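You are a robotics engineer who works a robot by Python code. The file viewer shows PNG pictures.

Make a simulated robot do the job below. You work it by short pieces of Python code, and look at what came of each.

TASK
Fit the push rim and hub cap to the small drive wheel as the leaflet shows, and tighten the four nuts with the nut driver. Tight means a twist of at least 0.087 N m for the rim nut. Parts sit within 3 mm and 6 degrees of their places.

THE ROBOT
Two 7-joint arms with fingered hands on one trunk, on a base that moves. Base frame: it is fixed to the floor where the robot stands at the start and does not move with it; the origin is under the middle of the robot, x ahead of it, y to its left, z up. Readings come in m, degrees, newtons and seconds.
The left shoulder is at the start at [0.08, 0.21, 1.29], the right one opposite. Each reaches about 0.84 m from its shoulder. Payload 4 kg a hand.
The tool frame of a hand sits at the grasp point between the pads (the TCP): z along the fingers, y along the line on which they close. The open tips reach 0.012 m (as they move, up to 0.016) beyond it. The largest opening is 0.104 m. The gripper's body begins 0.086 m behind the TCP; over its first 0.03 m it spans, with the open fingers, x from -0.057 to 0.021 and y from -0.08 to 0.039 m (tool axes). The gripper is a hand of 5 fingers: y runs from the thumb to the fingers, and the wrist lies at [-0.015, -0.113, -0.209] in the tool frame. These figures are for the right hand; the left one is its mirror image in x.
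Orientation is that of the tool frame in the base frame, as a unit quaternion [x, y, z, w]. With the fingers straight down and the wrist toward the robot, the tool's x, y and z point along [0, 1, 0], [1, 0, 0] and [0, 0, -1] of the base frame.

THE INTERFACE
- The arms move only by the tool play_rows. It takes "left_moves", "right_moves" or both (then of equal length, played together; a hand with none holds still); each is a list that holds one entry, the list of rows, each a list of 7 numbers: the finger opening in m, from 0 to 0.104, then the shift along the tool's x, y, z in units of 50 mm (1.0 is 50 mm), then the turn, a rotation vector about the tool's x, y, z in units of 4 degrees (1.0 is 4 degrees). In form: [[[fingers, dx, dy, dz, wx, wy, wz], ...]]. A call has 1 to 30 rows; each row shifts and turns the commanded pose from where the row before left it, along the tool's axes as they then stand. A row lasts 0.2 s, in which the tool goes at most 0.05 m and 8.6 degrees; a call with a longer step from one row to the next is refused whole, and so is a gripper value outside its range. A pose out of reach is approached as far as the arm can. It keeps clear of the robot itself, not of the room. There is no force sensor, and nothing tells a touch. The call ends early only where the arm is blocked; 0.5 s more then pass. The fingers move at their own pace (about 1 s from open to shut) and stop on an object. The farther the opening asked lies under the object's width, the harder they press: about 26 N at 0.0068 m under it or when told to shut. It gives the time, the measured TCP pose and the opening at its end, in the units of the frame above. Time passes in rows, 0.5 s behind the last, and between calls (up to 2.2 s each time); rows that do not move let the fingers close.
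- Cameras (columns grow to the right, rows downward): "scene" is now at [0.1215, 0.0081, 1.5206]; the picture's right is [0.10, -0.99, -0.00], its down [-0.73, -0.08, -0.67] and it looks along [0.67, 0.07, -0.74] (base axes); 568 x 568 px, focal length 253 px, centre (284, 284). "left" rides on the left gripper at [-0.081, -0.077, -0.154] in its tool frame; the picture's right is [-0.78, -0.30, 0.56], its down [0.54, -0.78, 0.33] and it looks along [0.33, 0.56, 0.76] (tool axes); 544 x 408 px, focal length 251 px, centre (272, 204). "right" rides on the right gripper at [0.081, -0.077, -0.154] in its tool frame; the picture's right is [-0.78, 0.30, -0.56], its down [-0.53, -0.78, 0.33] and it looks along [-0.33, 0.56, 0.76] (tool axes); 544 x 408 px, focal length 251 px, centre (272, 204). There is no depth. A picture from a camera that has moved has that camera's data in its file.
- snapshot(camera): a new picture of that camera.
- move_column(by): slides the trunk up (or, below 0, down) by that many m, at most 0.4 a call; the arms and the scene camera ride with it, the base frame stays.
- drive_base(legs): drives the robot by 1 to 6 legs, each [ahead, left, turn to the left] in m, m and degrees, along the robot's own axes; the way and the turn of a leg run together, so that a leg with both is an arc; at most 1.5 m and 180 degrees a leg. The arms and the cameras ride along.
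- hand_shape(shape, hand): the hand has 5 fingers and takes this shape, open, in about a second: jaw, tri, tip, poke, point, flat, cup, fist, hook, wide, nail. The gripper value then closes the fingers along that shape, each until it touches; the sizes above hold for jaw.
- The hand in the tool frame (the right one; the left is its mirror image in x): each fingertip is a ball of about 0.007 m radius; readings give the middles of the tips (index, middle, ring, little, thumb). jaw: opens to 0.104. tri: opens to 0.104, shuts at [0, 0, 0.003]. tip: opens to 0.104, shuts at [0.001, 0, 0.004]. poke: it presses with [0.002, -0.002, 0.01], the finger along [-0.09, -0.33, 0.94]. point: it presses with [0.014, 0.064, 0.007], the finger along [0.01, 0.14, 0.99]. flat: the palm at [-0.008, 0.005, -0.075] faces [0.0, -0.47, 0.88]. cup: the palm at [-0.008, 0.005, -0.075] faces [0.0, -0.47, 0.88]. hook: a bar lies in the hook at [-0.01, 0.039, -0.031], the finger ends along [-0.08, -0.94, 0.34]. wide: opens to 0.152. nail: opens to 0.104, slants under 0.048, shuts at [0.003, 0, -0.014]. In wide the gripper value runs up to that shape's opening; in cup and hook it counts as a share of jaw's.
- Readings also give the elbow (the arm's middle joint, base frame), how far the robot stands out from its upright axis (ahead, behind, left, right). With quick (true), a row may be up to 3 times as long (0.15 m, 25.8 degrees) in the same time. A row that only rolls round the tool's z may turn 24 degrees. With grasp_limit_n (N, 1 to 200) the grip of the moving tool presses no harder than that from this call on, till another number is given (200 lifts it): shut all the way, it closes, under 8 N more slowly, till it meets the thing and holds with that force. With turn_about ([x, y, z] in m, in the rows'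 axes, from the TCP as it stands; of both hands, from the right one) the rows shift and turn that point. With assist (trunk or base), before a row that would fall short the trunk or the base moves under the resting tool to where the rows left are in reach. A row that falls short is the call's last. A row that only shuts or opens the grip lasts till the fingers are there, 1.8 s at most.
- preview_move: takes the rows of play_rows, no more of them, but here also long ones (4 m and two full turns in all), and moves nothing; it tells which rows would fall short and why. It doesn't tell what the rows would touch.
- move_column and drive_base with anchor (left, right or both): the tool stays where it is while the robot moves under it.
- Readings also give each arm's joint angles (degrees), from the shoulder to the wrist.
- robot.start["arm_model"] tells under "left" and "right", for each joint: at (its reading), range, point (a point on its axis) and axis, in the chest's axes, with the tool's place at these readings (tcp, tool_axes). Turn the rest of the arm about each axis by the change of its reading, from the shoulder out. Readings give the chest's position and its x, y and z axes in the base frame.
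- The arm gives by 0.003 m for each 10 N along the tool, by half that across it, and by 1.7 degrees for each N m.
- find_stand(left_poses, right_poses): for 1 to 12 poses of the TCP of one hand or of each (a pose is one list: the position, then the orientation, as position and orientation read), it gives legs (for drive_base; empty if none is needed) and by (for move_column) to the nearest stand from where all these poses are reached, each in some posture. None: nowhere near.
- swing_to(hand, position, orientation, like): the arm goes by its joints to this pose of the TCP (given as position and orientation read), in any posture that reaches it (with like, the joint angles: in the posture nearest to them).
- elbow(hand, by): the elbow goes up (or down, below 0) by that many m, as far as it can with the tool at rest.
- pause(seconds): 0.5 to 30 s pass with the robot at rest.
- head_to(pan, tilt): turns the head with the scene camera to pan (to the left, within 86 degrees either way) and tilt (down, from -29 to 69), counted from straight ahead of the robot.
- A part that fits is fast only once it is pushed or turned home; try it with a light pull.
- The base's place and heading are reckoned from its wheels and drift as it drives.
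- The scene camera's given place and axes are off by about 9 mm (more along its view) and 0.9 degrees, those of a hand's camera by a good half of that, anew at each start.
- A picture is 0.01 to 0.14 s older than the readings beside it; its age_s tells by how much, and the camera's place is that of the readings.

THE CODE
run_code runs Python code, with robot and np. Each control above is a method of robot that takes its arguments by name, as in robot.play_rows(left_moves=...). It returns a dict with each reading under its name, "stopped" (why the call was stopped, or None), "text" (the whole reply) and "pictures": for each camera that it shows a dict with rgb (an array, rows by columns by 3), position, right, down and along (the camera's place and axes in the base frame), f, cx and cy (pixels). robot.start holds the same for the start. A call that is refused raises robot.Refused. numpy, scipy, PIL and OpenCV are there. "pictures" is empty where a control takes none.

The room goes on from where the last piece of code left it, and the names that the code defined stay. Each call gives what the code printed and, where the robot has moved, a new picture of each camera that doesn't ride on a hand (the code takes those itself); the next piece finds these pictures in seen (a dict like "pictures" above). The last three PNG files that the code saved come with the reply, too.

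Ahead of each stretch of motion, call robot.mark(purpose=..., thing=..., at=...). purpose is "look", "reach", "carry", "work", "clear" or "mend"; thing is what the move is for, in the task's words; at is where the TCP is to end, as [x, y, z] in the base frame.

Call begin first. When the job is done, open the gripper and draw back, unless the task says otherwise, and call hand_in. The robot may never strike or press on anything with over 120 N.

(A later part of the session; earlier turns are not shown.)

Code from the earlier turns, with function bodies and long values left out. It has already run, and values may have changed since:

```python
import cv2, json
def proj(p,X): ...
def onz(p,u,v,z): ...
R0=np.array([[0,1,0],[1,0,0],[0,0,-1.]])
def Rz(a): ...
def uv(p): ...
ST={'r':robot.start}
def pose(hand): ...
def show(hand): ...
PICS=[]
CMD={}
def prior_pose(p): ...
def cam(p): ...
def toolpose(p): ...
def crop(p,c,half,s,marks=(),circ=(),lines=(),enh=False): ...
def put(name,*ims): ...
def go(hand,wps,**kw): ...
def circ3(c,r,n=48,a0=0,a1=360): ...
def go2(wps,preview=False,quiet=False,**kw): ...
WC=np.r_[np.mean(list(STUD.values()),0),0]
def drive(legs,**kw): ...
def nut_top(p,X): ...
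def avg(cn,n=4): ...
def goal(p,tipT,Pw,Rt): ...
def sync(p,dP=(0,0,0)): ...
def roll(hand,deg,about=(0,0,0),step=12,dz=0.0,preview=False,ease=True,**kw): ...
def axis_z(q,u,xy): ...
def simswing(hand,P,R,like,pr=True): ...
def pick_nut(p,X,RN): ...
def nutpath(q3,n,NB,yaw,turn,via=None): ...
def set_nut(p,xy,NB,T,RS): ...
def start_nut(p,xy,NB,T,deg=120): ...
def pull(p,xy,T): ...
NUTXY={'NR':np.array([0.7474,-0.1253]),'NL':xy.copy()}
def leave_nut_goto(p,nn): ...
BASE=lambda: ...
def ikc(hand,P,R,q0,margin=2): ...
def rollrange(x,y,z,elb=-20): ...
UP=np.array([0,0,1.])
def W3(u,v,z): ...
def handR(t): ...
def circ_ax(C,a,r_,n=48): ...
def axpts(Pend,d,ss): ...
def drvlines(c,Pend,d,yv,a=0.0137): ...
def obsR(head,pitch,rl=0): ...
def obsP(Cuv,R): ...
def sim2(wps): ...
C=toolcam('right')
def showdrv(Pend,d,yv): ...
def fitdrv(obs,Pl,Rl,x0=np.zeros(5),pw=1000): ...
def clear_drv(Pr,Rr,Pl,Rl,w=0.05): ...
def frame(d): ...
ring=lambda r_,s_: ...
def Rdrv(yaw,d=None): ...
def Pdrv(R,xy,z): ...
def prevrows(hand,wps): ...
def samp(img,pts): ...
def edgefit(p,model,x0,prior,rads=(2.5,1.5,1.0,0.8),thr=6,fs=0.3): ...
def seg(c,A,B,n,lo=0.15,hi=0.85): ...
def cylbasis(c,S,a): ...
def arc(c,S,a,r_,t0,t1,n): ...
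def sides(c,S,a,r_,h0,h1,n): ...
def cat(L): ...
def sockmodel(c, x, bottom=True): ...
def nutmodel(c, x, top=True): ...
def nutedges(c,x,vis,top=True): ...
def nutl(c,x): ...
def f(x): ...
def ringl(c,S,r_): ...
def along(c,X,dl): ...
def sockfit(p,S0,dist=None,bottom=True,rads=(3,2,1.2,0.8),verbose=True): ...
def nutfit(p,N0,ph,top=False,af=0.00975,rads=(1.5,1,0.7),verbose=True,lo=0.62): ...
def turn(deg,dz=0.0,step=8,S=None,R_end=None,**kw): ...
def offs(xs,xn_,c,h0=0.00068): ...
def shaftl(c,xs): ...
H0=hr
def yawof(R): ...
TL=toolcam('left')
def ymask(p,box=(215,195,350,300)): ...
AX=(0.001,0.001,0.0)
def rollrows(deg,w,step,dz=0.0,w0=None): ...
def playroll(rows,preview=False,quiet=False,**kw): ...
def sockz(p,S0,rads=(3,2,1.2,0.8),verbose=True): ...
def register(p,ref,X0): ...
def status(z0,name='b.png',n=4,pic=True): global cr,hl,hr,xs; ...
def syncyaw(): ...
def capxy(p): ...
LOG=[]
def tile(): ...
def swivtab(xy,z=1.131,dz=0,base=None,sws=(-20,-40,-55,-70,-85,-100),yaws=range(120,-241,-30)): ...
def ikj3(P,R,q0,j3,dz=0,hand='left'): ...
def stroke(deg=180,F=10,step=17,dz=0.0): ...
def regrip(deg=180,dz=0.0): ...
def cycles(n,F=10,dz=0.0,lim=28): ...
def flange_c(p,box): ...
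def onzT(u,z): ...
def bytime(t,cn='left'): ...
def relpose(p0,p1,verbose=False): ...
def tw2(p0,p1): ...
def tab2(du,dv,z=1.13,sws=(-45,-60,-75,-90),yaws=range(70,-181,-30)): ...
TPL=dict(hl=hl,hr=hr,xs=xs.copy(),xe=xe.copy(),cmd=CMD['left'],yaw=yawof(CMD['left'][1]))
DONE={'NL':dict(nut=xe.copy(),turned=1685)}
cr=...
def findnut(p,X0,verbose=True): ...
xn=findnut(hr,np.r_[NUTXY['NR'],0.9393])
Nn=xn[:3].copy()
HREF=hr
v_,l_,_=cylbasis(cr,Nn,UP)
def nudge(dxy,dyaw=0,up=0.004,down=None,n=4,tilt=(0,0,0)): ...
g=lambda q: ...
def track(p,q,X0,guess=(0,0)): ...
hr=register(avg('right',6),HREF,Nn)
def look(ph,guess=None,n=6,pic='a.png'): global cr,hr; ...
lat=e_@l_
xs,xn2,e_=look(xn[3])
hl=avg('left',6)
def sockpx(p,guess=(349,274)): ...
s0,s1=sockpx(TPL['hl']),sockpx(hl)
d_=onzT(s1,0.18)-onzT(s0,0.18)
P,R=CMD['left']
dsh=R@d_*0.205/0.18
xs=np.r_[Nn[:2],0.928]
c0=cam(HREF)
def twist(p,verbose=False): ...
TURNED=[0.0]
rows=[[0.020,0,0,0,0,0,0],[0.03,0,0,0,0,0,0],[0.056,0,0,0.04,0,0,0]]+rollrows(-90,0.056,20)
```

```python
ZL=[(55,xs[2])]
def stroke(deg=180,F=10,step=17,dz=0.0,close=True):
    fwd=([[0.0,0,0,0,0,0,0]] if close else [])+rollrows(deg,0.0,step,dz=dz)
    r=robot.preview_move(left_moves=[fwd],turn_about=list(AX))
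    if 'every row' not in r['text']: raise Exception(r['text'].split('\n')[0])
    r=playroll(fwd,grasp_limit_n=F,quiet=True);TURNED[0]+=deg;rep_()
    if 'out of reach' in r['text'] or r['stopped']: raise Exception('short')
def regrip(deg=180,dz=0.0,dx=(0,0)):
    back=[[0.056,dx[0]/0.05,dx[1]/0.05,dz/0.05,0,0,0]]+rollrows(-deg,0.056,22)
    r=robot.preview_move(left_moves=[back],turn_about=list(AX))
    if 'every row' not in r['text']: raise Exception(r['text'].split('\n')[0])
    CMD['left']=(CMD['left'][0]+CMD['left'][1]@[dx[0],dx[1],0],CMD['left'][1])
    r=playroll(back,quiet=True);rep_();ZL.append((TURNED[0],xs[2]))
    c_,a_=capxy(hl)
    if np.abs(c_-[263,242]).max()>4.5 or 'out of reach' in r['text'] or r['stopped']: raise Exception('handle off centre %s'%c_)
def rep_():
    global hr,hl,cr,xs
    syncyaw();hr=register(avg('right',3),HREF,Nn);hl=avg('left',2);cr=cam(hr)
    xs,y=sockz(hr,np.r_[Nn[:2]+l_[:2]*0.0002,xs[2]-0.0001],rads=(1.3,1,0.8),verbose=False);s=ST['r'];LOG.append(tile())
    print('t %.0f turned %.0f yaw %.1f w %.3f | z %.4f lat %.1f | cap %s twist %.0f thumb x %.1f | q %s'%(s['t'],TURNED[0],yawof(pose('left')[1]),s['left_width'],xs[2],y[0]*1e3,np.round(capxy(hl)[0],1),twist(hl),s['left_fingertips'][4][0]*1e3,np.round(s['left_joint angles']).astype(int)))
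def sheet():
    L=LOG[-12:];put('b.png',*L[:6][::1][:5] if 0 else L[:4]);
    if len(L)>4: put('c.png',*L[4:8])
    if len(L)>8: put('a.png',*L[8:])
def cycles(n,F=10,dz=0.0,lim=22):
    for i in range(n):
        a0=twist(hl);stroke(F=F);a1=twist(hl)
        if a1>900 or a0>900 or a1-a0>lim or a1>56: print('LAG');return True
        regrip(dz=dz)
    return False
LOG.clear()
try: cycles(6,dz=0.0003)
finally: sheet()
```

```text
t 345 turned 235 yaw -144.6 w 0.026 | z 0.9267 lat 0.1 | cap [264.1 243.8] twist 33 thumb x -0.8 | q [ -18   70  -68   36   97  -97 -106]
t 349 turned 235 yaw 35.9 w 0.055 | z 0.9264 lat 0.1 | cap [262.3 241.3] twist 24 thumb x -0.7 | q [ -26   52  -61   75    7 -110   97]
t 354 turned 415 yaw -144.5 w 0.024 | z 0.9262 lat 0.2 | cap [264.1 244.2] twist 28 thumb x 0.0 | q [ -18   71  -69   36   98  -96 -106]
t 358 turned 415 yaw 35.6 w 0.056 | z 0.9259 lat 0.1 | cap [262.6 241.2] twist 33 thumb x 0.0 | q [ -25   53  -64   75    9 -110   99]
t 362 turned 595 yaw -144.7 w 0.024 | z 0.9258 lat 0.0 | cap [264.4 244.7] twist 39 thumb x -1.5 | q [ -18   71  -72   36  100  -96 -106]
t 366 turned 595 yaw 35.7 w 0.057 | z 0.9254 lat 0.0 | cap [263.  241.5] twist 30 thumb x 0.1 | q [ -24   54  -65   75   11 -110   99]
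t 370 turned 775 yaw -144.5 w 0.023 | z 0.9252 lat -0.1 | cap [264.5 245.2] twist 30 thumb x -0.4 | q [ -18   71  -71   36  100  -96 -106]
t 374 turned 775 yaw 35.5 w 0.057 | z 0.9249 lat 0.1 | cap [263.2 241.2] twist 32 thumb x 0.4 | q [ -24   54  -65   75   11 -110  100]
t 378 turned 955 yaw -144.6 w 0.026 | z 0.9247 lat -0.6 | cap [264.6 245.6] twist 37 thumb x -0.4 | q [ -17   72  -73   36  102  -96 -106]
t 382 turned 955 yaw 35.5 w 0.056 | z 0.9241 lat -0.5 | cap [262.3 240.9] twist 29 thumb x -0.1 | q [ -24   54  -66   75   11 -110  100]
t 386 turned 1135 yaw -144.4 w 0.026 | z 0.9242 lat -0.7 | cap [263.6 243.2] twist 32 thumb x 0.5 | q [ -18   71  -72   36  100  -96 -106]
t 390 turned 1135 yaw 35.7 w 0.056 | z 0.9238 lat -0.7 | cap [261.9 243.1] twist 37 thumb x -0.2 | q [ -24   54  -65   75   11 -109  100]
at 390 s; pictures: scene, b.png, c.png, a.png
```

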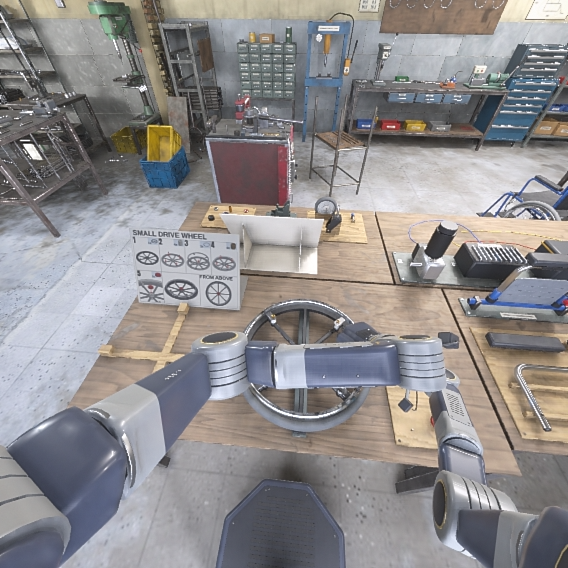

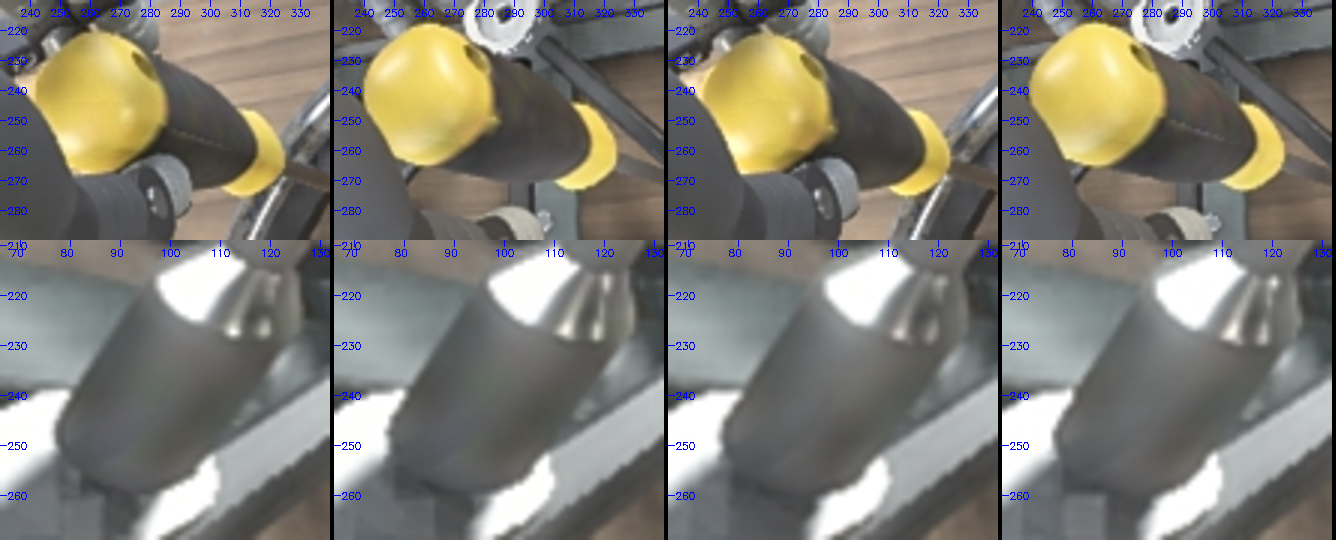

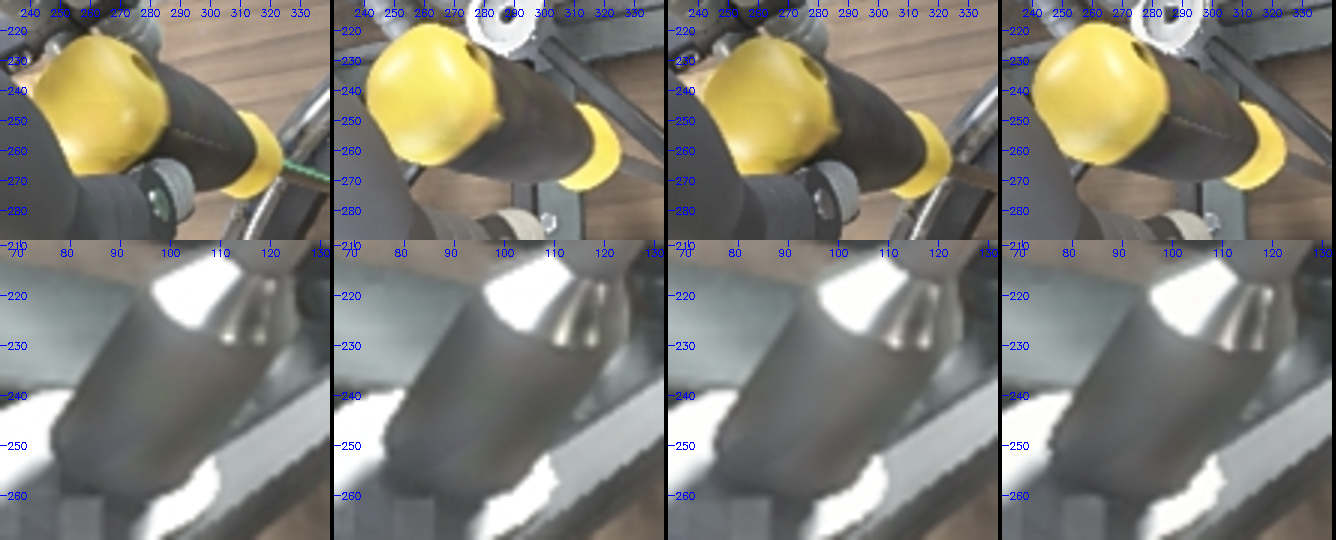

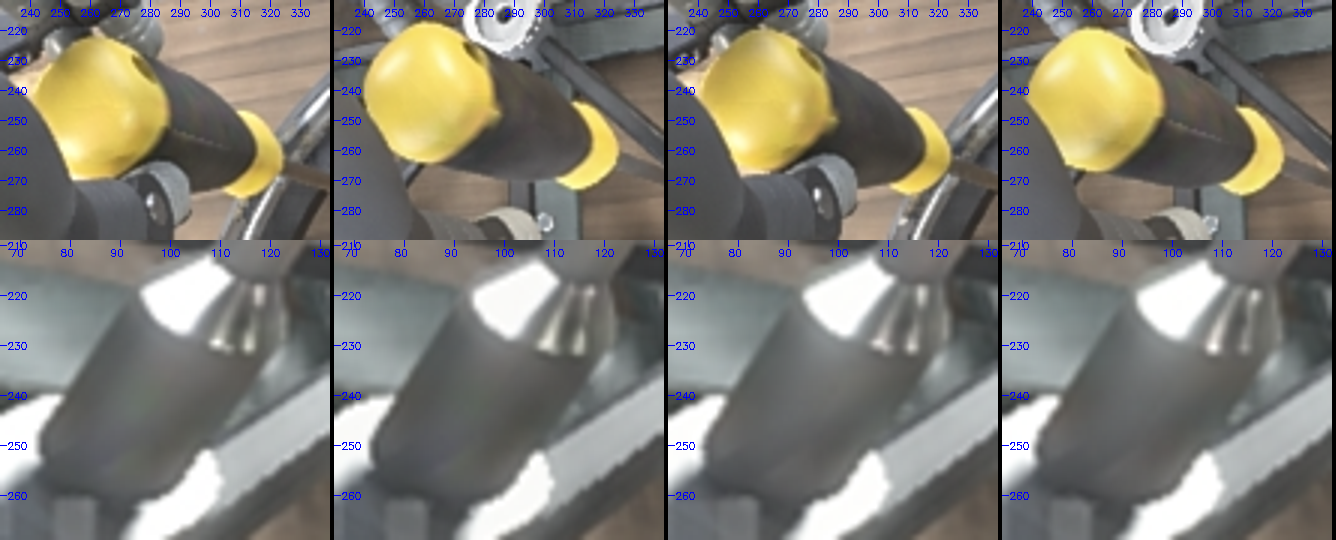

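```python
def fine(maxdeg=540,F=10,first=90):
    """strokes in short steps; stops as soon as the handle lags"""
    tot=0
    while tot<maxdeg:
        a0=twist(hl);left=180
        for st_ in([first]+[45]*((180-first)//45) if tot==0 else [45]*4):
            stroke(st_,F=F,step=15,close=(left==180));left-=st_;tot+=st_;a1=twist(hl)
            if a1>900 or a1-a0>15 or a1>52 or ST['r']['left_fingertips'][4][0]<-0.0023: print('LAG');return True
        regrip()
    return False
LOG.clear()
try:
    if not cycles(2): fine()
finally: sheet()
```

```text
t 395 turned 1315 yaw -144.9 w 0.024 | z 0.9243 lat -0.7 | cap [263.3 245.2] twist 40 thumb x -0.2 | q [ -18   72  -73   36  101  -96 -106]
t 399 turned 1315 yaw 35.4 w 0.056 | z 0.9238 lat -0.8 | cap [261.8 242. ] twist 30 thumb x -0.2 | q [ -24   54  -66   75   12 -109  100]
t 403 turned 1495 yaw -144.7 w 0.024 | z 0.9239 lat -0.7 | cap [263.3 243.9] twist 43 thumb x -0.6 | q [ -17   71  -72   36  101  -95 -106]
t 407 turned 1495 yaw 35.6 w 0.056 | z 0.9239 lat -0.7 | cap [263.3 242. ] twist 37 thumb x 0.4 | q [ -23   55  -67   75   12 -109  101]
t 411 turned 1585 yaw -54.6 w 0.026 | z 0.9243 lat -0.5 | cap [264.3 243.7] twist 999 thumb x -0.7 | q [  9  60 -84  89  53 -58  11]
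LAG
at 411 s; pictures: scene, b.png, c.png
```

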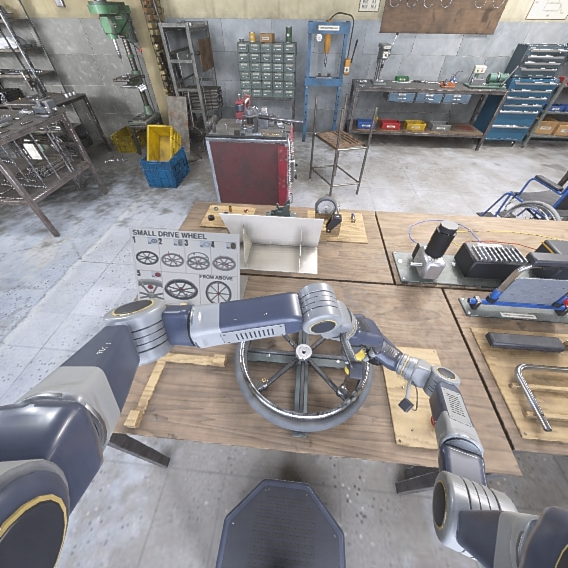

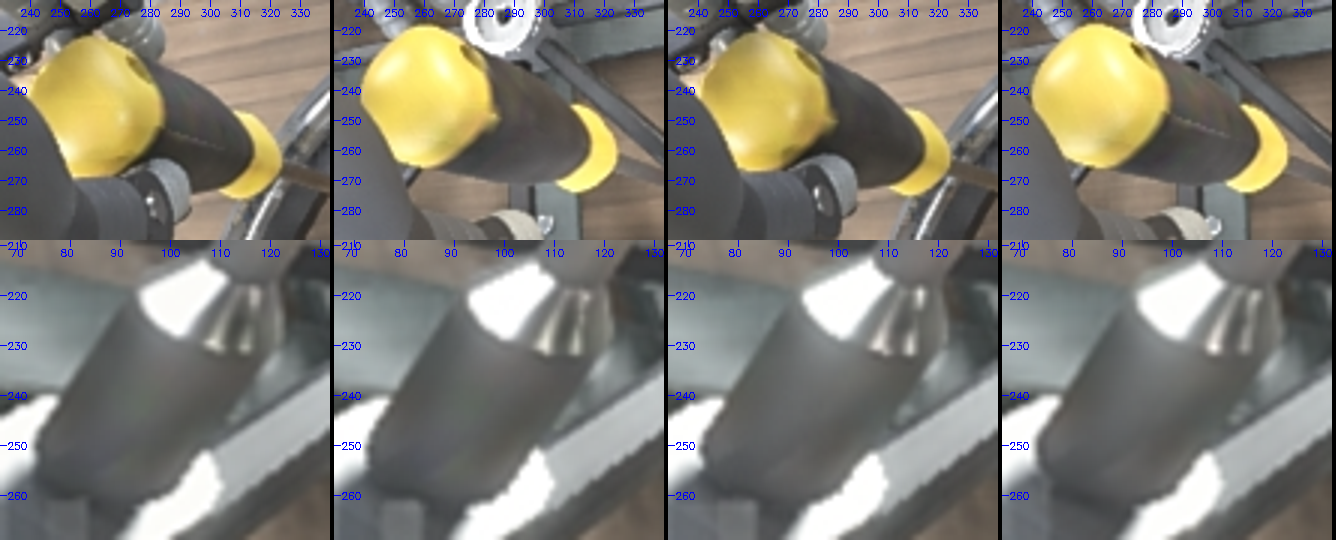

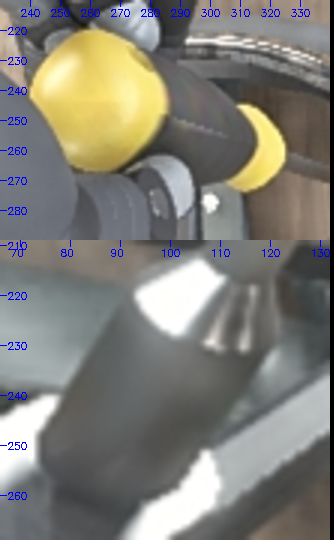

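```python
def outline(p):
    im=p['rgb'].astype(np.float32);s=(np.minimum(im[...,0],im[...,1])-im[...,2])/(im[...,0]+10)
    m,_=ymask(p);k,lab,st,ce=cv2.connectedComponentsWithStats(m);i=1+st[1:,4].argmax()
    pts=np.argwhere(lab==i)[:,::-1].astype(np.int32);hull=cv2.convexHull(pts)[:,0].astype(float)+.5
    t=np.radians(np.arange(-150,51,5));d=np.stack([np.cos(t),np.sin(t)],1);return t,(hull@d.T).max(0)
def sq(p):
    t,h=outline(p);A=np.stack([np.ones_like(t),np.cos(t),np.sin(t),np.cos(2*t),np.sin(2*t),np.cos(4*t),np.sin(4*t)],1)
    x=np.linalg.solve(A.T@A+np.diag([0,0,0,3,3,0,0]),A.T@h);return np.degrees(np.arctan2(x[6],x[5]))/4,np.hypot(x[5],x[6])
ts=sorted({q_['state']['t'] for q_ in PICS if q_['cam']=='left' and q_['state'].get('t',0)>244})
print(' '.join('%.0f:%.0f(%.1f)'%(t_,*sq(bytime(t_))) for t_ in ts))
```

```text
244:17(0.8) 248:12(0.8) 252:16(1.2) 255:7(0.9) 258:-2(1.0) 262:-2(1.0) 266:6(1.0) 270:2(0.9) 274:-3(1.1) 279:-1(1.3) 283:6(1.3) 287:3(0.9) 291:-5(1.1) 296:-3(1.1) 299:4(0.7) 304:-18(1.4) 308:-27(1.2) 312:-35(0.4) 314:-22(1.2) 317:20(0.7) 321:-5(0.4) 322:-12(0.7) 325:14(0.2) 328:13(0.3) 332:16(0.3) 334:19(0.4) 335:16(0.4) 336:21(0.3) 341:4(1.0) 345:4(0.7) 349:11(1.1) 354:12(1.1) 358:5(1.1) 362:-3(1.1) 366:7(1.1) 370:4(0.9) 374:1(1.2) 378:-0(1.2) 382:7(1.1) 386:7(1.0) 390:3(1.0) 395:0(1.1) 399:7(1.4) 403:12(1.1) 407:-2(1.1) 411:-3(1.3)
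at 411 s; pictures: none, as the robot has not moved
```

```python
def fine(left=180,gripped=False,maxdeg=400,F=10,first=45):
    tot=0
    while tot<maxdeg:
        b0=sq(hl)[0]
        while left>0:
            st_=min(left,first if tot==0 else 45);stroke(st_,F=F,step=15,close=not gripped);gripped=True;left-=st_;tot+=st_;b1=sq(hl)[0];print('    outline %.0f -> %.0f'%(b0,b1))
            if b1-b0<-13 or b1<-11 or ST['r']['left_fingertips'][4][0]<-0.0021: print('LAG, stroke left',left);return True
        regrip();left=180;gripped=False
    return False
LOG.clear()
try: fine(90,True)
finally: sheet()
```

```text
t 412 turned 1630 yaw -99.6 w 0.026 | z 0.9243 lat -0.7 | cap [263.8 243.2] twist 42 thumb x -1.4 | q [  2  64 -78  68  92 -68 -56]
    outline -3 -> -5
t 413 turned 1675 yaw -144.4 w 0.026 | z 0.9241 lat -0.8 | cap [264.2 243.3] twist 45 thumb x -1.4 | q [ -17   72  -74   36  103  -95 -106]
    outline -3 -> -6
t 417 turned 1675 yaw 35.5 w 0.056 | z 0.9239 lat -0.5 | cap [262.2 243. ] twist 999 thumb x -0.3 | q [ -23   56  -68   75   14 -109  102]
t 419 turned 1720 yaw -9.2 w 0.023 | z 0.9241 lat -0.4 | cap [266.4 240.5] twist 999 thumb x -3.8 | q [ -3  54 -80  92  20 -83  65]
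    outline 2 -> -20
LAG, stroke left 135
at 419 s; pictures: scene, b.png
```

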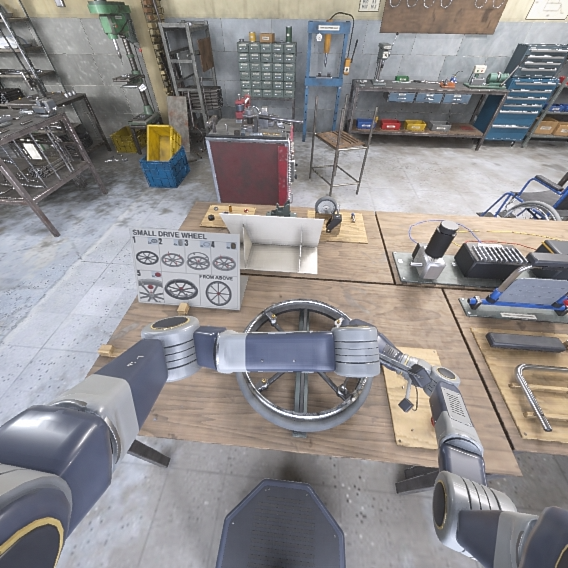

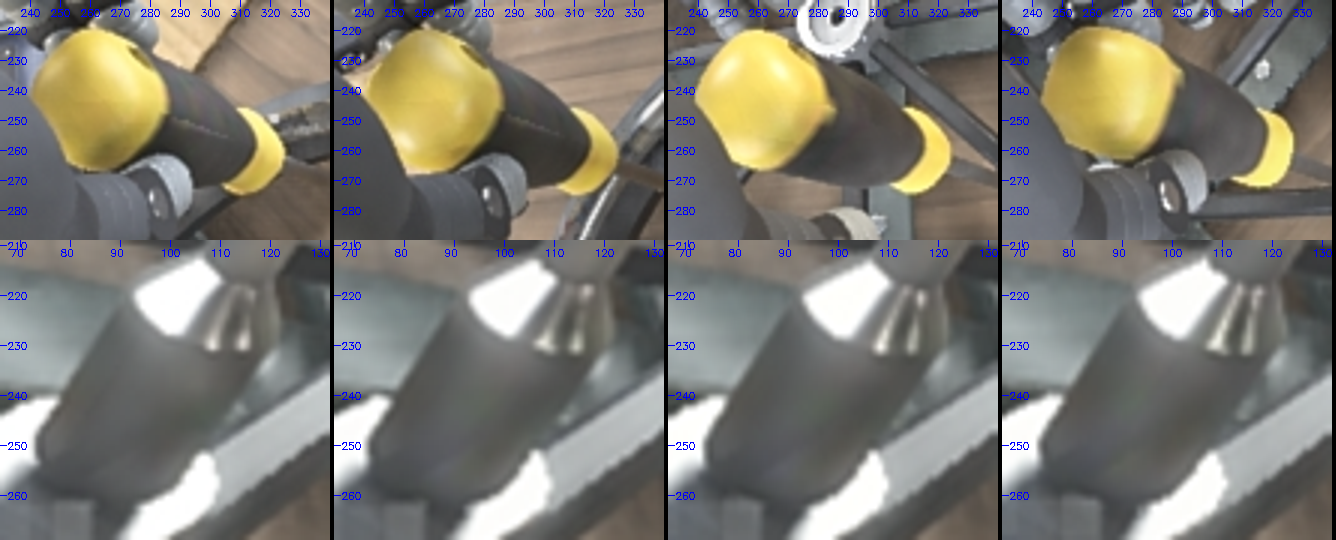

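```python
def final(back,tw=24):
    LOG.clear();regrip(back);ya=yawof(pose('left')[1])
    playroll([[0.0,0,0,0,0,0,0]]+rollrows(tw,0.0,6),grasp_limit_n=20,quiet=True);print('hand lag %.2f deg'%((yawof(pose('left')[1])-(ya-tw)+180)%360-180),ST['r']['left_fingertips']);rep_();put('b.png',*LOG)
final(41)
```

```text
t 421 turned 1720 yaw 31.3 w 0.057 | z 0.9235 lat -0.9 | cap [261.6 241. ] twist 29 thumb x 0.3 | q [ -21   55  -70   77   14 -107   98]
hand lag 0.37 deg [[-0.0093, 0.0182, 0.0039], [0.0095, 0.0154, 0.0041], [0.0254, -0.0038, -0.0658], [0.0373, -0.0064, -0.0714], [-0.0039, -0.0226, 0.0034]]
t 424 turned 1720 yaw 7.7 w 0.021 | z 0.9245 lat -0.6 | cap [264.8 243.2] twist 999 thumb x -3.9 | q [-10  54 -76  87  16 -94  80]
at 424 s; pictures: scene, b.png
```

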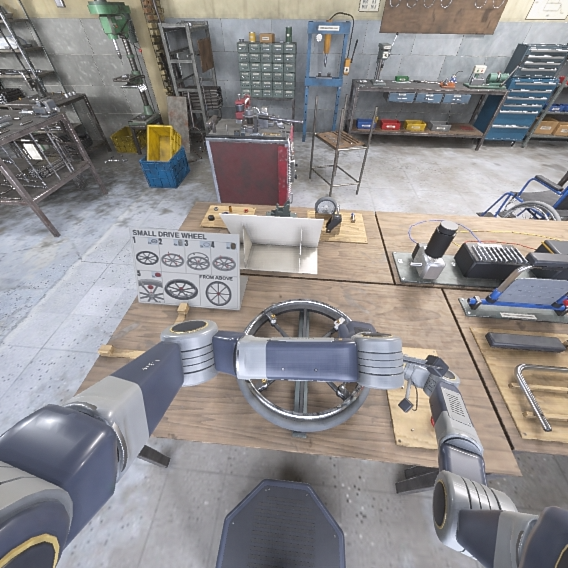

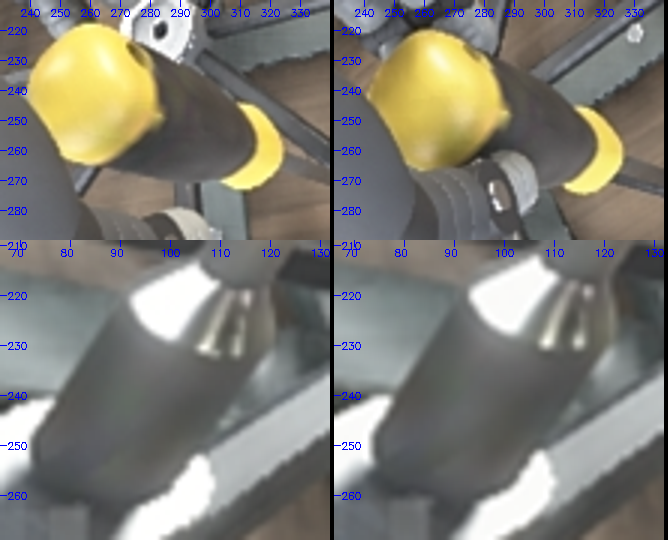

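```python
def liftoff(name,unw=12):
    global hr,hl,cr
    playroll(rollrows(-unw,0.0,6),quiet=True,grasp_limit_n=26);syncyaw();print(ST['r']['left_fingertips'])
    P,R=CMD['left']
    robot.mark(purpose='clear',thing=name,at=[float(a) for a in P+UP*0.03])
    go('left',[dict(P=P+UP*0.012,n=3),dict(P=P+UP*0.03,n=2)])
    hr=register(avg('right',6),HREF,Nn);hl=avg('left',6);cr=cam(hr)
    xe=findnut(hr,np.r_[Nn[:2],0.934]);xs,ys=sockfit(hr,np.r_[xe[:2],0.9542],rads=(3,2,1.2,0.8))
    print('nut',xe[:3],'moved',xe[:3]-Nn,'yaw',yawof(pose('left')[1]),'phase-yaw',(np.degrees(xe[3])-yawof(pose('left')[1])+30)%60-30,sockpx(hl))
    put('a.png',crop(hr,proj(cr,xe[:3]+UP*0.008),(40,45),9,lines=nutl(cr,xe),circ=[(a,0.1) for a in sockmodel(cr,xs)[0]]),crop(hl,(352,274),(16,16),20));return xe,xs
xe,xs=liftoff('near-right nut')
```

```text
[[-0.0086, 0.016, 0.0038], [0.0093, 0.0173, 0.0039], [0.0254, -0.0038, -0.0658], [0.0373, -0.0064, -0.0714], [0.0034, -0.0234, 0.0032]]
left t 427.6 P [ 0.746  -0.1238  1.1576] rpy [ 0.19  0.13 19.28] w 0.0187 q [-16.8, 57.0, -70.6, 84.6, 16.1, -105.0, 87.8]
   read-cmd mm [-6.2  0.9 -0.6] deg [ 0.13  0.19 -0.09]
nut lateral 0.09 mm, top z 0.9342, phase -26.9, AF 9.78, e 0.20
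socket lateral -0.37 mm, z 0.9526, tilt 0.02 deg, r 7.62, len 22.58, e 0.37
nut [ 0.7465 -0.1246  0.9342] moved [-0.0007 -0.0004 -0.0047] yaw 19.284114840689824 phase-yaw 13.813737538021158 [349.4046 275.8195]
at 428 s; pictures: scene, a.png
```

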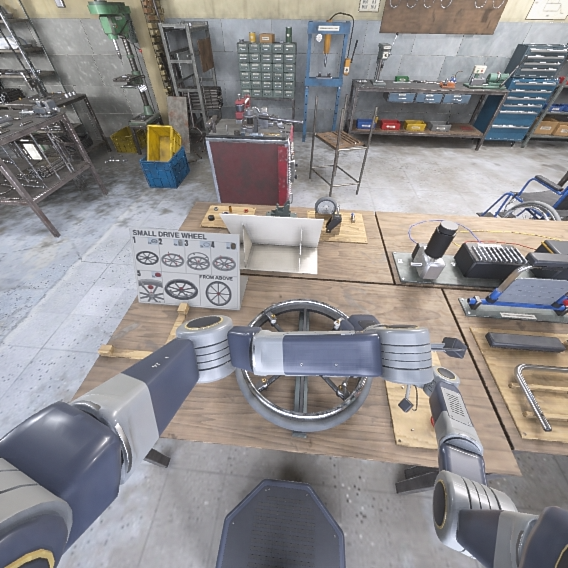

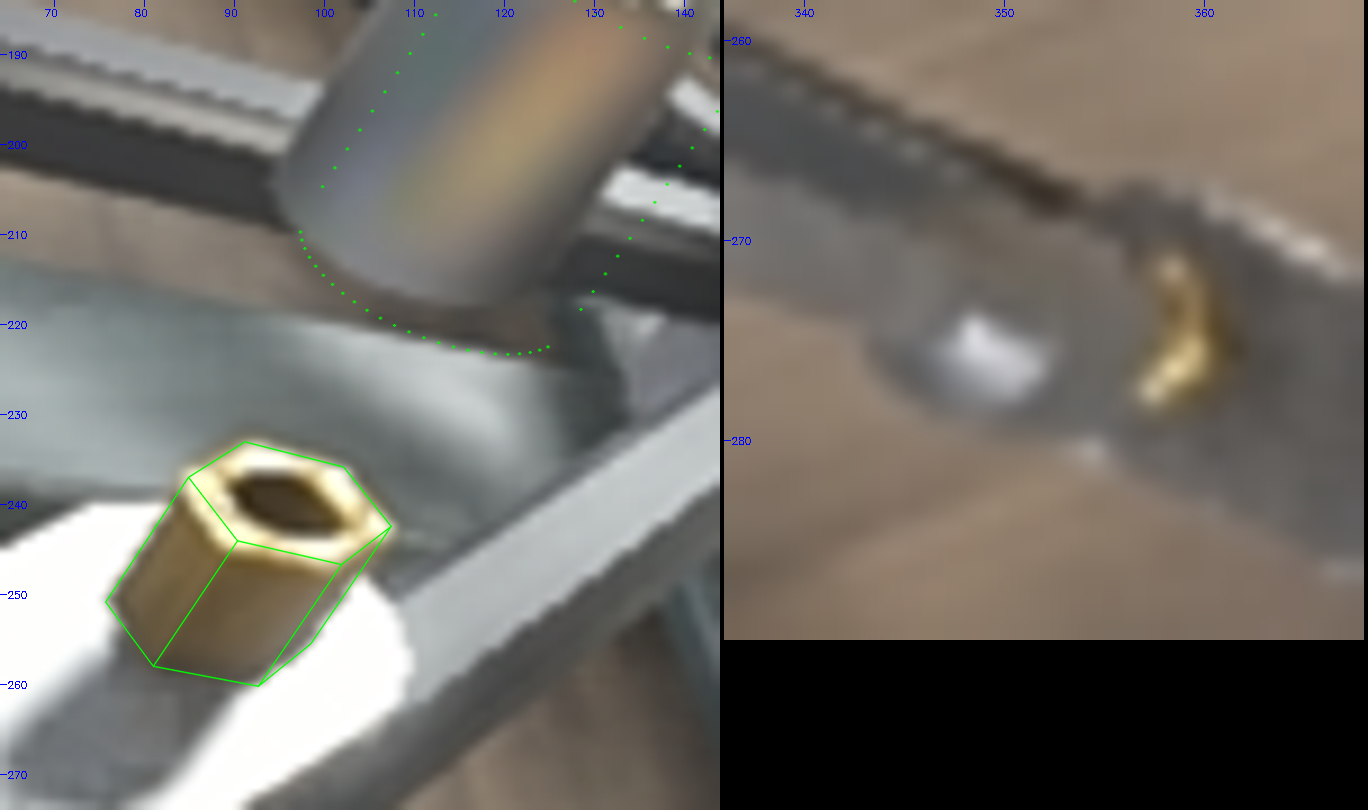

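```python
print(ST['r']['left_fingertips'],capxy(hl),sq(hl),twist(hl))
DONE['NR']=dict(nut=xe.copy(),turned=1700)
Nn_old=Nn.copy();Nn=xe[:3].copy()
def coarse(p,N,dz,span=0.008):
    c=cam(p);v,l,_=cylbasis(c,N,UP);img=cv2.GaussianBlur(p['rgb'].astype(np.float32),(0,0),0.6);best=[]
    for a in np.arange(-span,span,3e-4):
        for b in np.arange(-span,span,3e-4):
            S0=N+l*a+UP*(b+dz);P_,N_=cat(sides(c,S0,UP,0.00753,0.002,0.021,16)+[arc(c,S0+UP*0.0222,UP,0.00753,-65,65,12),arc(c,S0,UP,0.00753,-80,80,16)])
            gg=np.linalg.norm(samp(img,P_+0.6*N_)-samp(img,P_-0.6*N_),axis=-1);best.append((np.sqrt(np.minimum(gg,40)).mean(),S0))
    xs,y=sockfit(p,max(best,key=lambda t:t[0])[1],rads=(0.8,0.7),verbose=False)
    print('socket: lateral %.2f, apparent height %.2f, r %.2f, tilt %.2f'%((xs[:3]-N)@l*1e3,(xs[2]-N[2])*1e3,xs[5]*1e3,np.degrees(y[2])));return xs
xs=coarse(hr,Nn,0.02)
put('a.png',crop(hl,(300,255),(65,45),6,lines=drvlines(TL,np.array([0.001,0.000,-0.0245]),np.array([0,0,1.]),np.array([0,1.,0]),0.0143)),crop(hr,proj(cr,xe[:3]+UP*0.016),(40,45),6,circ=[(a,0.1) for a in sockmodel(cr,xs)[0]]))
hs=avg('scene',2);put('b.png',crop(hs,(370,440),(150,125),4))
```

```text
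[[-0.0086, 0.016, 0.0038], [0.0093, 0.0173, 0.0039], [0.0254, -0.0038, -0.0658], [0.0373, -0.0064, -0.0714], [0.0014, -0.0232, 0.0023]] (array([262.4928, 243.9703]), np.int32(1380)) (np.float64(7.21826852885287), np.float64(0.9822477916484523)) 24.33632749876334
socket: lateral -3.02, apparent height 20.34, r 7.64, tilt -0.07
at 428 s; pictures: a.png, b.png
```

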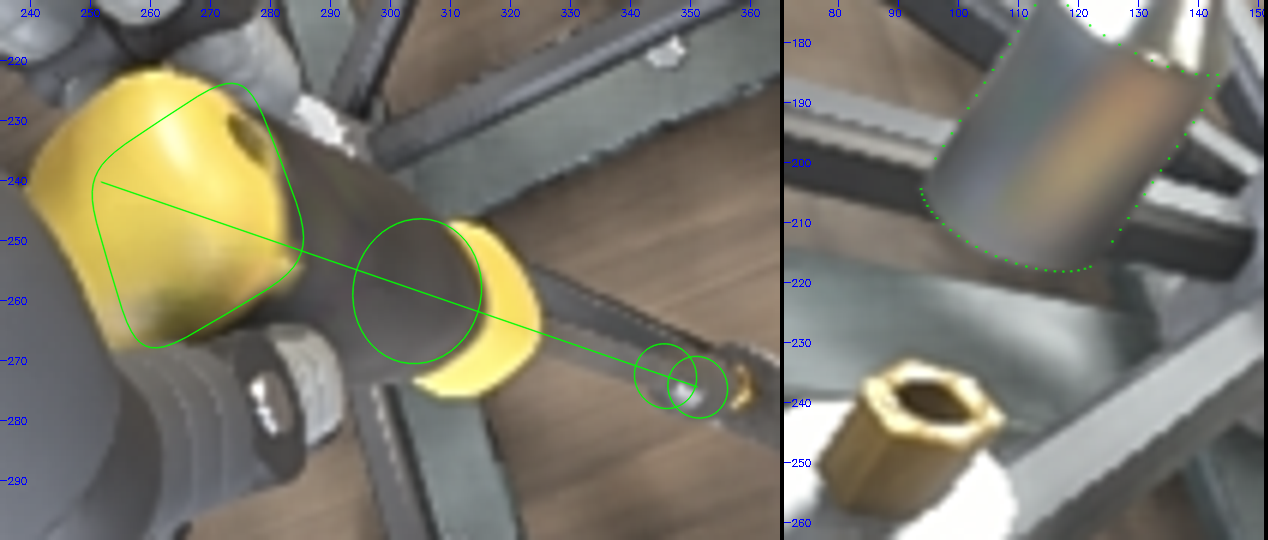

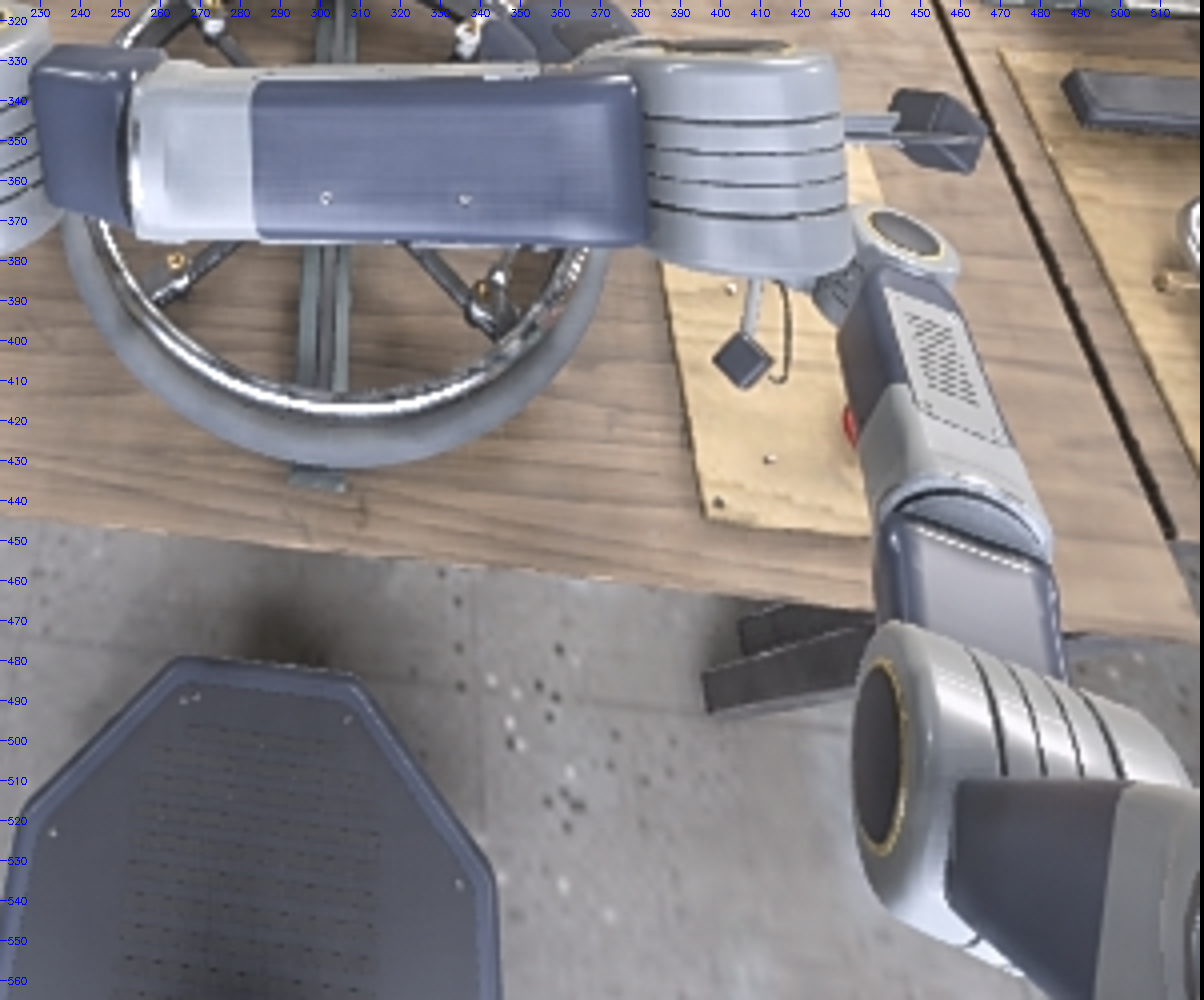

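```python
print(BASE())
TPL2=dict(hl=hl,hr=hr,xs=xs.copy(),xe=xe.copy(),sock=sockpx(hl))
robot.mark(purpose='carry',thing='nut driver to the far-right nut',at=[float(a) for a in np.r_[NUTXY['FR'],1.165]])
r=drive([[0.18,-0.07,0]]);print(BASE());show('left');show('right')
hs=avg('scene',2);hr=avg('right',3);hl=avg('left',3);put('a.png',hr['rgb'],hl['rgb'])
```

```text
[ 0.2806 -0.1572  0.    ]
[0.4972, -0.1114, 13.3] None
[ 0.4594 -0.2204  0.    ]
left t 429.9 P [ 0.9339 -0.1512  1.1588] rpy [ 0.19  0.13 19.38] w 0.0188 q [-16.9, 57.1, -70.5, 84.6, 16.1, -105.0, 87.8]
right t 429.9 P [ 1.0455 -0.1542  0.9682] rpy [  0.08 -43.79  69.12] w 0.0063 q [35.0, 21.5, -20.1, 40.0, 96.9, -73.6, -118.3]
at 430 s; pictures: scene, a.png
```

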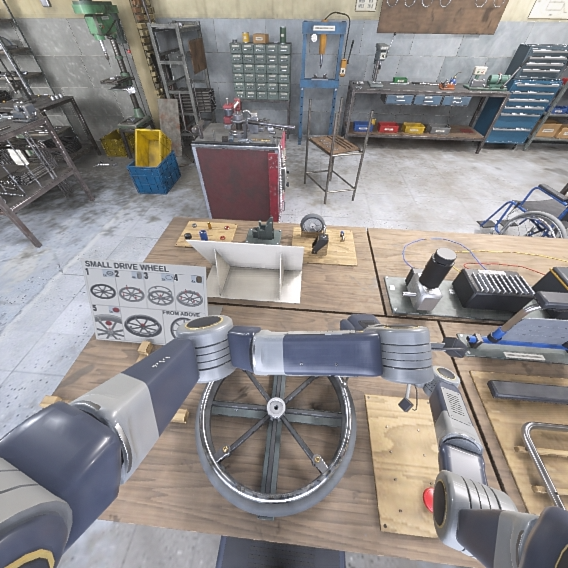

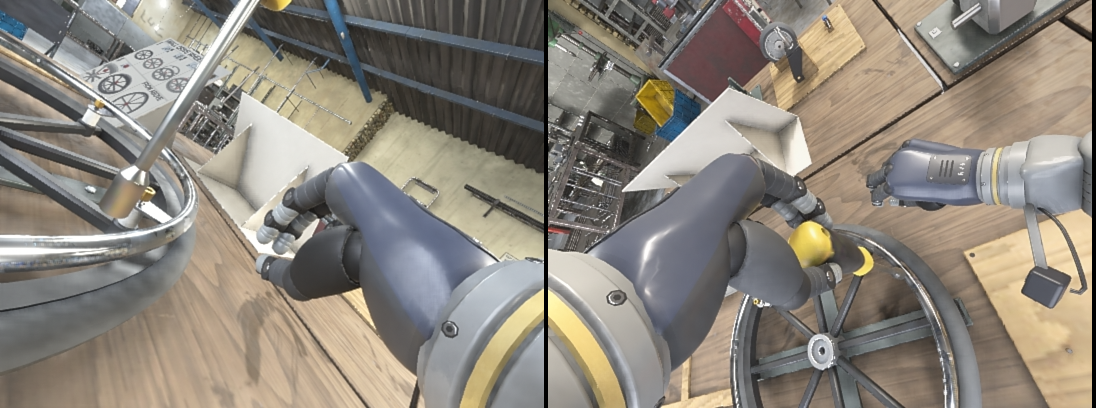

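```python
cs=cam(hs);cl=cam(hl);cr=cam(hr)
put('b.png',crop(hs,(275,430),(65,45),7,marks=[proj(cs,np.r_[NUTXY[k],0.934]) for k in('NL','NR')]+[proj(cs,np.r_[WC[:2],0.917])]),crop(hr,(130,160),(45,70),5,marks=[proj(cr,np.r_[NUTXY[k],0.9393]) for k in('FL','FR')]))
put('c.png',crop(hl,(260,325),(70,45),7,marks=[proj(cl,np.r_[NUTXY['FL'],0.9393]),proj(cl,np.r_[WC[:2],0.917])]))
```

```text
at 430 s; pictures: b.png, c.png
```

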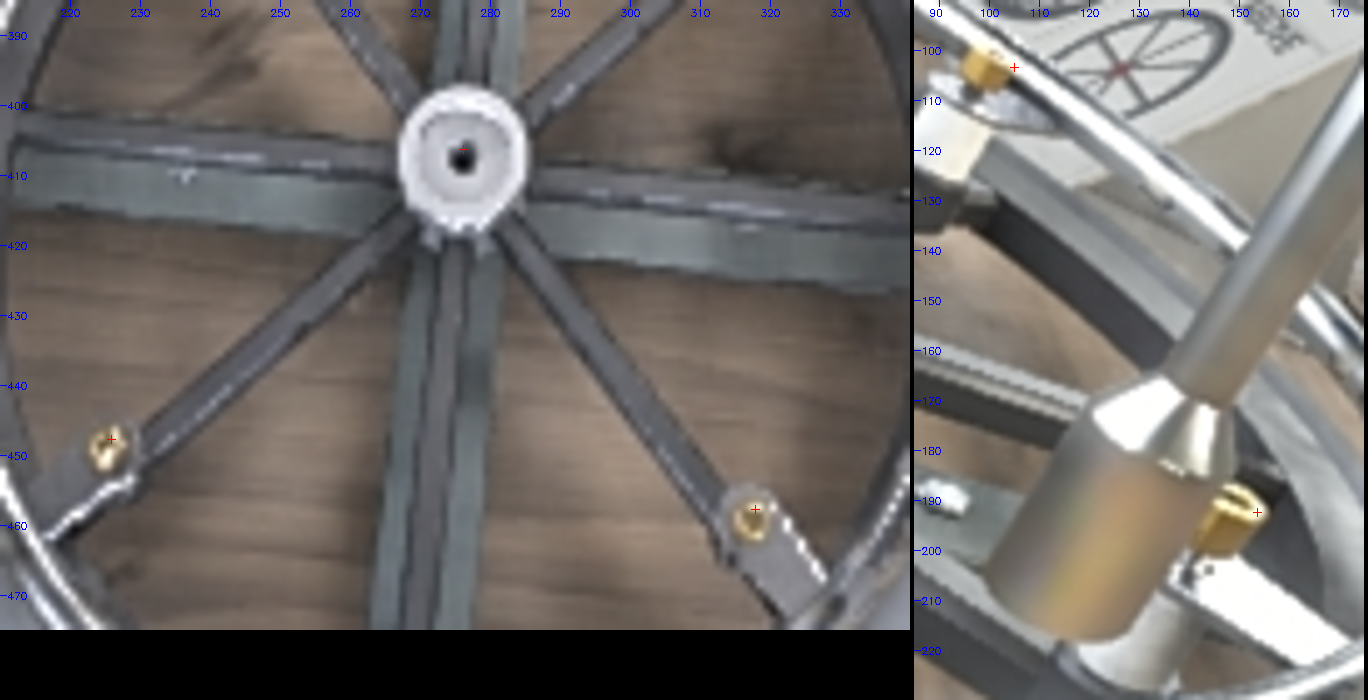

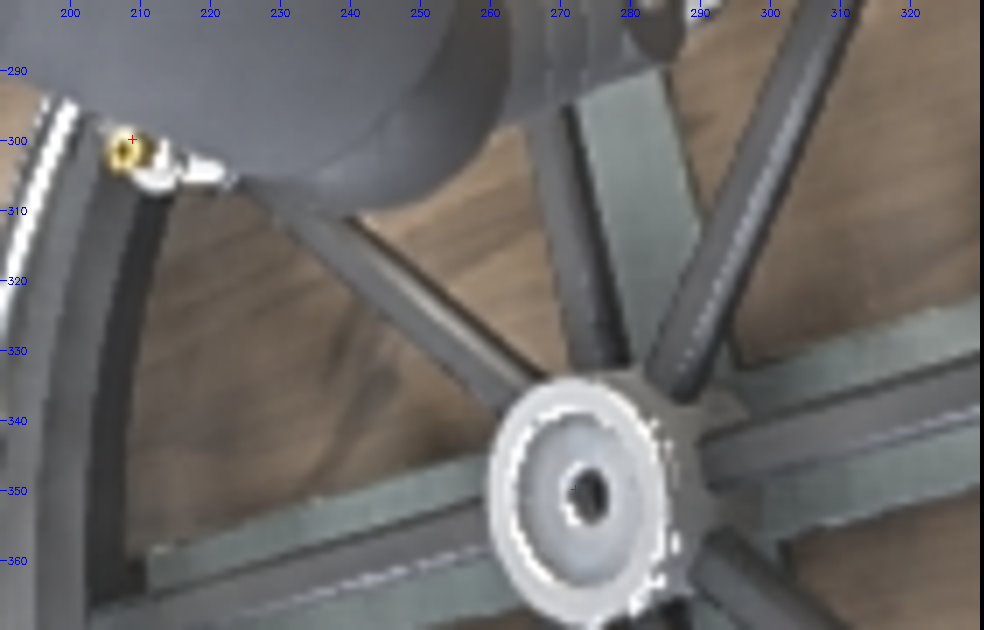

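```python
print(onz(cr,149,190.3,0.9393),onz(cr,101,101,0.9393),onz(cl,207.7,301.4,0.9393),onz(cs,225.5,448.7,0.934),onz(cs,317.3,459,0.934),NUTXY)
NF=np.r_[NUTXY['FR']+[-0.003,0.001],0.9393]
hl['est']=prior_pose(hl);Pl,Rl_=toolpose(hl)
SL=np.array([0.001,0.0,0.2055])+(onzT(sockpx(hl),0.18)-onzT(sockpx(TPL['hl']),0.18))*0.205/0.18;print(SL)
Rt=Rz(31)@R0;gl=goal(hl,SL,NF+UP*0.0203,Rt);gl['R']=Rt
Ro=obsR(45,18);Cc=uv(NF)+[-0.0855,-0.110,0];Cc[2]=1.028;Po=obsP(Cc,Ro)
print('nut px',proj(C,Ro.T@(NF-Po)),uv(Po))
P,R=CMD['left']
wps=[dict(left=dict(P=P*0.6+gl['P']*0.4+UP*0.008),right=dict(P=CMD['right'][0]*0.6+Po*0.4+UP*0.008),n=3),dict(left=gl,right=dict(P=Po,R=Ro),n=4)]
L=sim2(wps);PeL=np.array([0.001,0,-0.025]);print([round(clear_drv(r_[0],r_[1],l_2[0],l_2[1])*1000) for r_,l_2 in zip(L['right'],L['left'])])
r=go2(wps,preview=True)
def arrive(NF):
    global hr,hl,cr,HREF,xn,Nn,v_,l_,xs
    hr=avg('right',6);hl=avg('left',6);cr=cam(hr);HREF=hr
    xn=findnut(hr,NF);Nn=xn[:3].copy();v_,l_,_=cylbasis(cr,Nn,UP);xs=coarse(hr,Nn,0.0203);print(Nn,'sock px',sockpx(hl),'yaw',yawof(pose('left')[1]))
    put('a.png',crop(hr,proj(cr,Nn+UP*0.01),(40,45),9,lines=nutl(cr,xn),circ=[(a,0.1) for a in sockmodel(cr,xs)[0]]),crop(hr,(272,204),(272,204),1))
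    put('b.png',crop(hl,(352,274),(16,16),24),crop(TPL['hl'],(352,274),(16,16),24))
if 'every row' in r['text']:
    go2(wps);arrive(NF)
```

```text
[ 0.9657 -0.0723  0.9393] [0.912  0.1502 0.9393] [0.9147 0.1533 0.9393] [0.6919 0.0979 0.934 ] [ 0.7445 -0.1242  0.934 ] {'NR': array([ 0.7474, -0.1253]), 'NL': array([0.694 , 0.0979]), 'FL': array([0.9172, 0.1501]), 'FR': array([ 0.9699, -0.0727])}
[ 0.0027 -0.0031  0.2055]
nut px [104.8752 228.9687] [ 1.0238 -0.3352  0.9653]
[59, 60, 60, 59, 59, 59, 58]
7 every row is in reach
left fingertips at the last pose, as now bent (base frame): [[0.989, -0.071, 1.161], [0.981, -0.055, 1.161], [0.955, -0.052, 1.231], [0.947, -0.043, 1.236], [0.951, -0.083, 1.162]]
right fingertips at the last pose, as now bent (base frame): [[1.07, -0.088, 0.973], [1.085, -0.098, 0.973], [1.071, -0.151, 1.004], [1.078, -0.163, 1.008], [1.069, -0.107, 0.959]]
left t 432.4 P [ 0.97   -0.0702  1.166 ] rpy [ 0.26  0.01 30.92] w 0.0188 q [-6.8, 56.8, -69.0, 85.6, 15.4, -107.1, 87.6]
right t 432.4 P [ 1.0722 -0.1032  0.9679] rpy [  0.3  -43.74  58.12] w 0.0063 q [24.3, 17.3, -17.4, 45.3, 104.3, -55.4, -117.8]
nut lateral 0.05 mm, top z 0.9390, phase -26.2, AF 9.86, e 0.28
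socket: lateral 2.63, apparent height 22.86, r 7.42, tilt 0.13
[ 0.9664 -0.0719  0.939 ] sock px [348.8424 275.8718] yaw 30.922435480883806
at 432 s; pictures: scene, a.png, b.png
```

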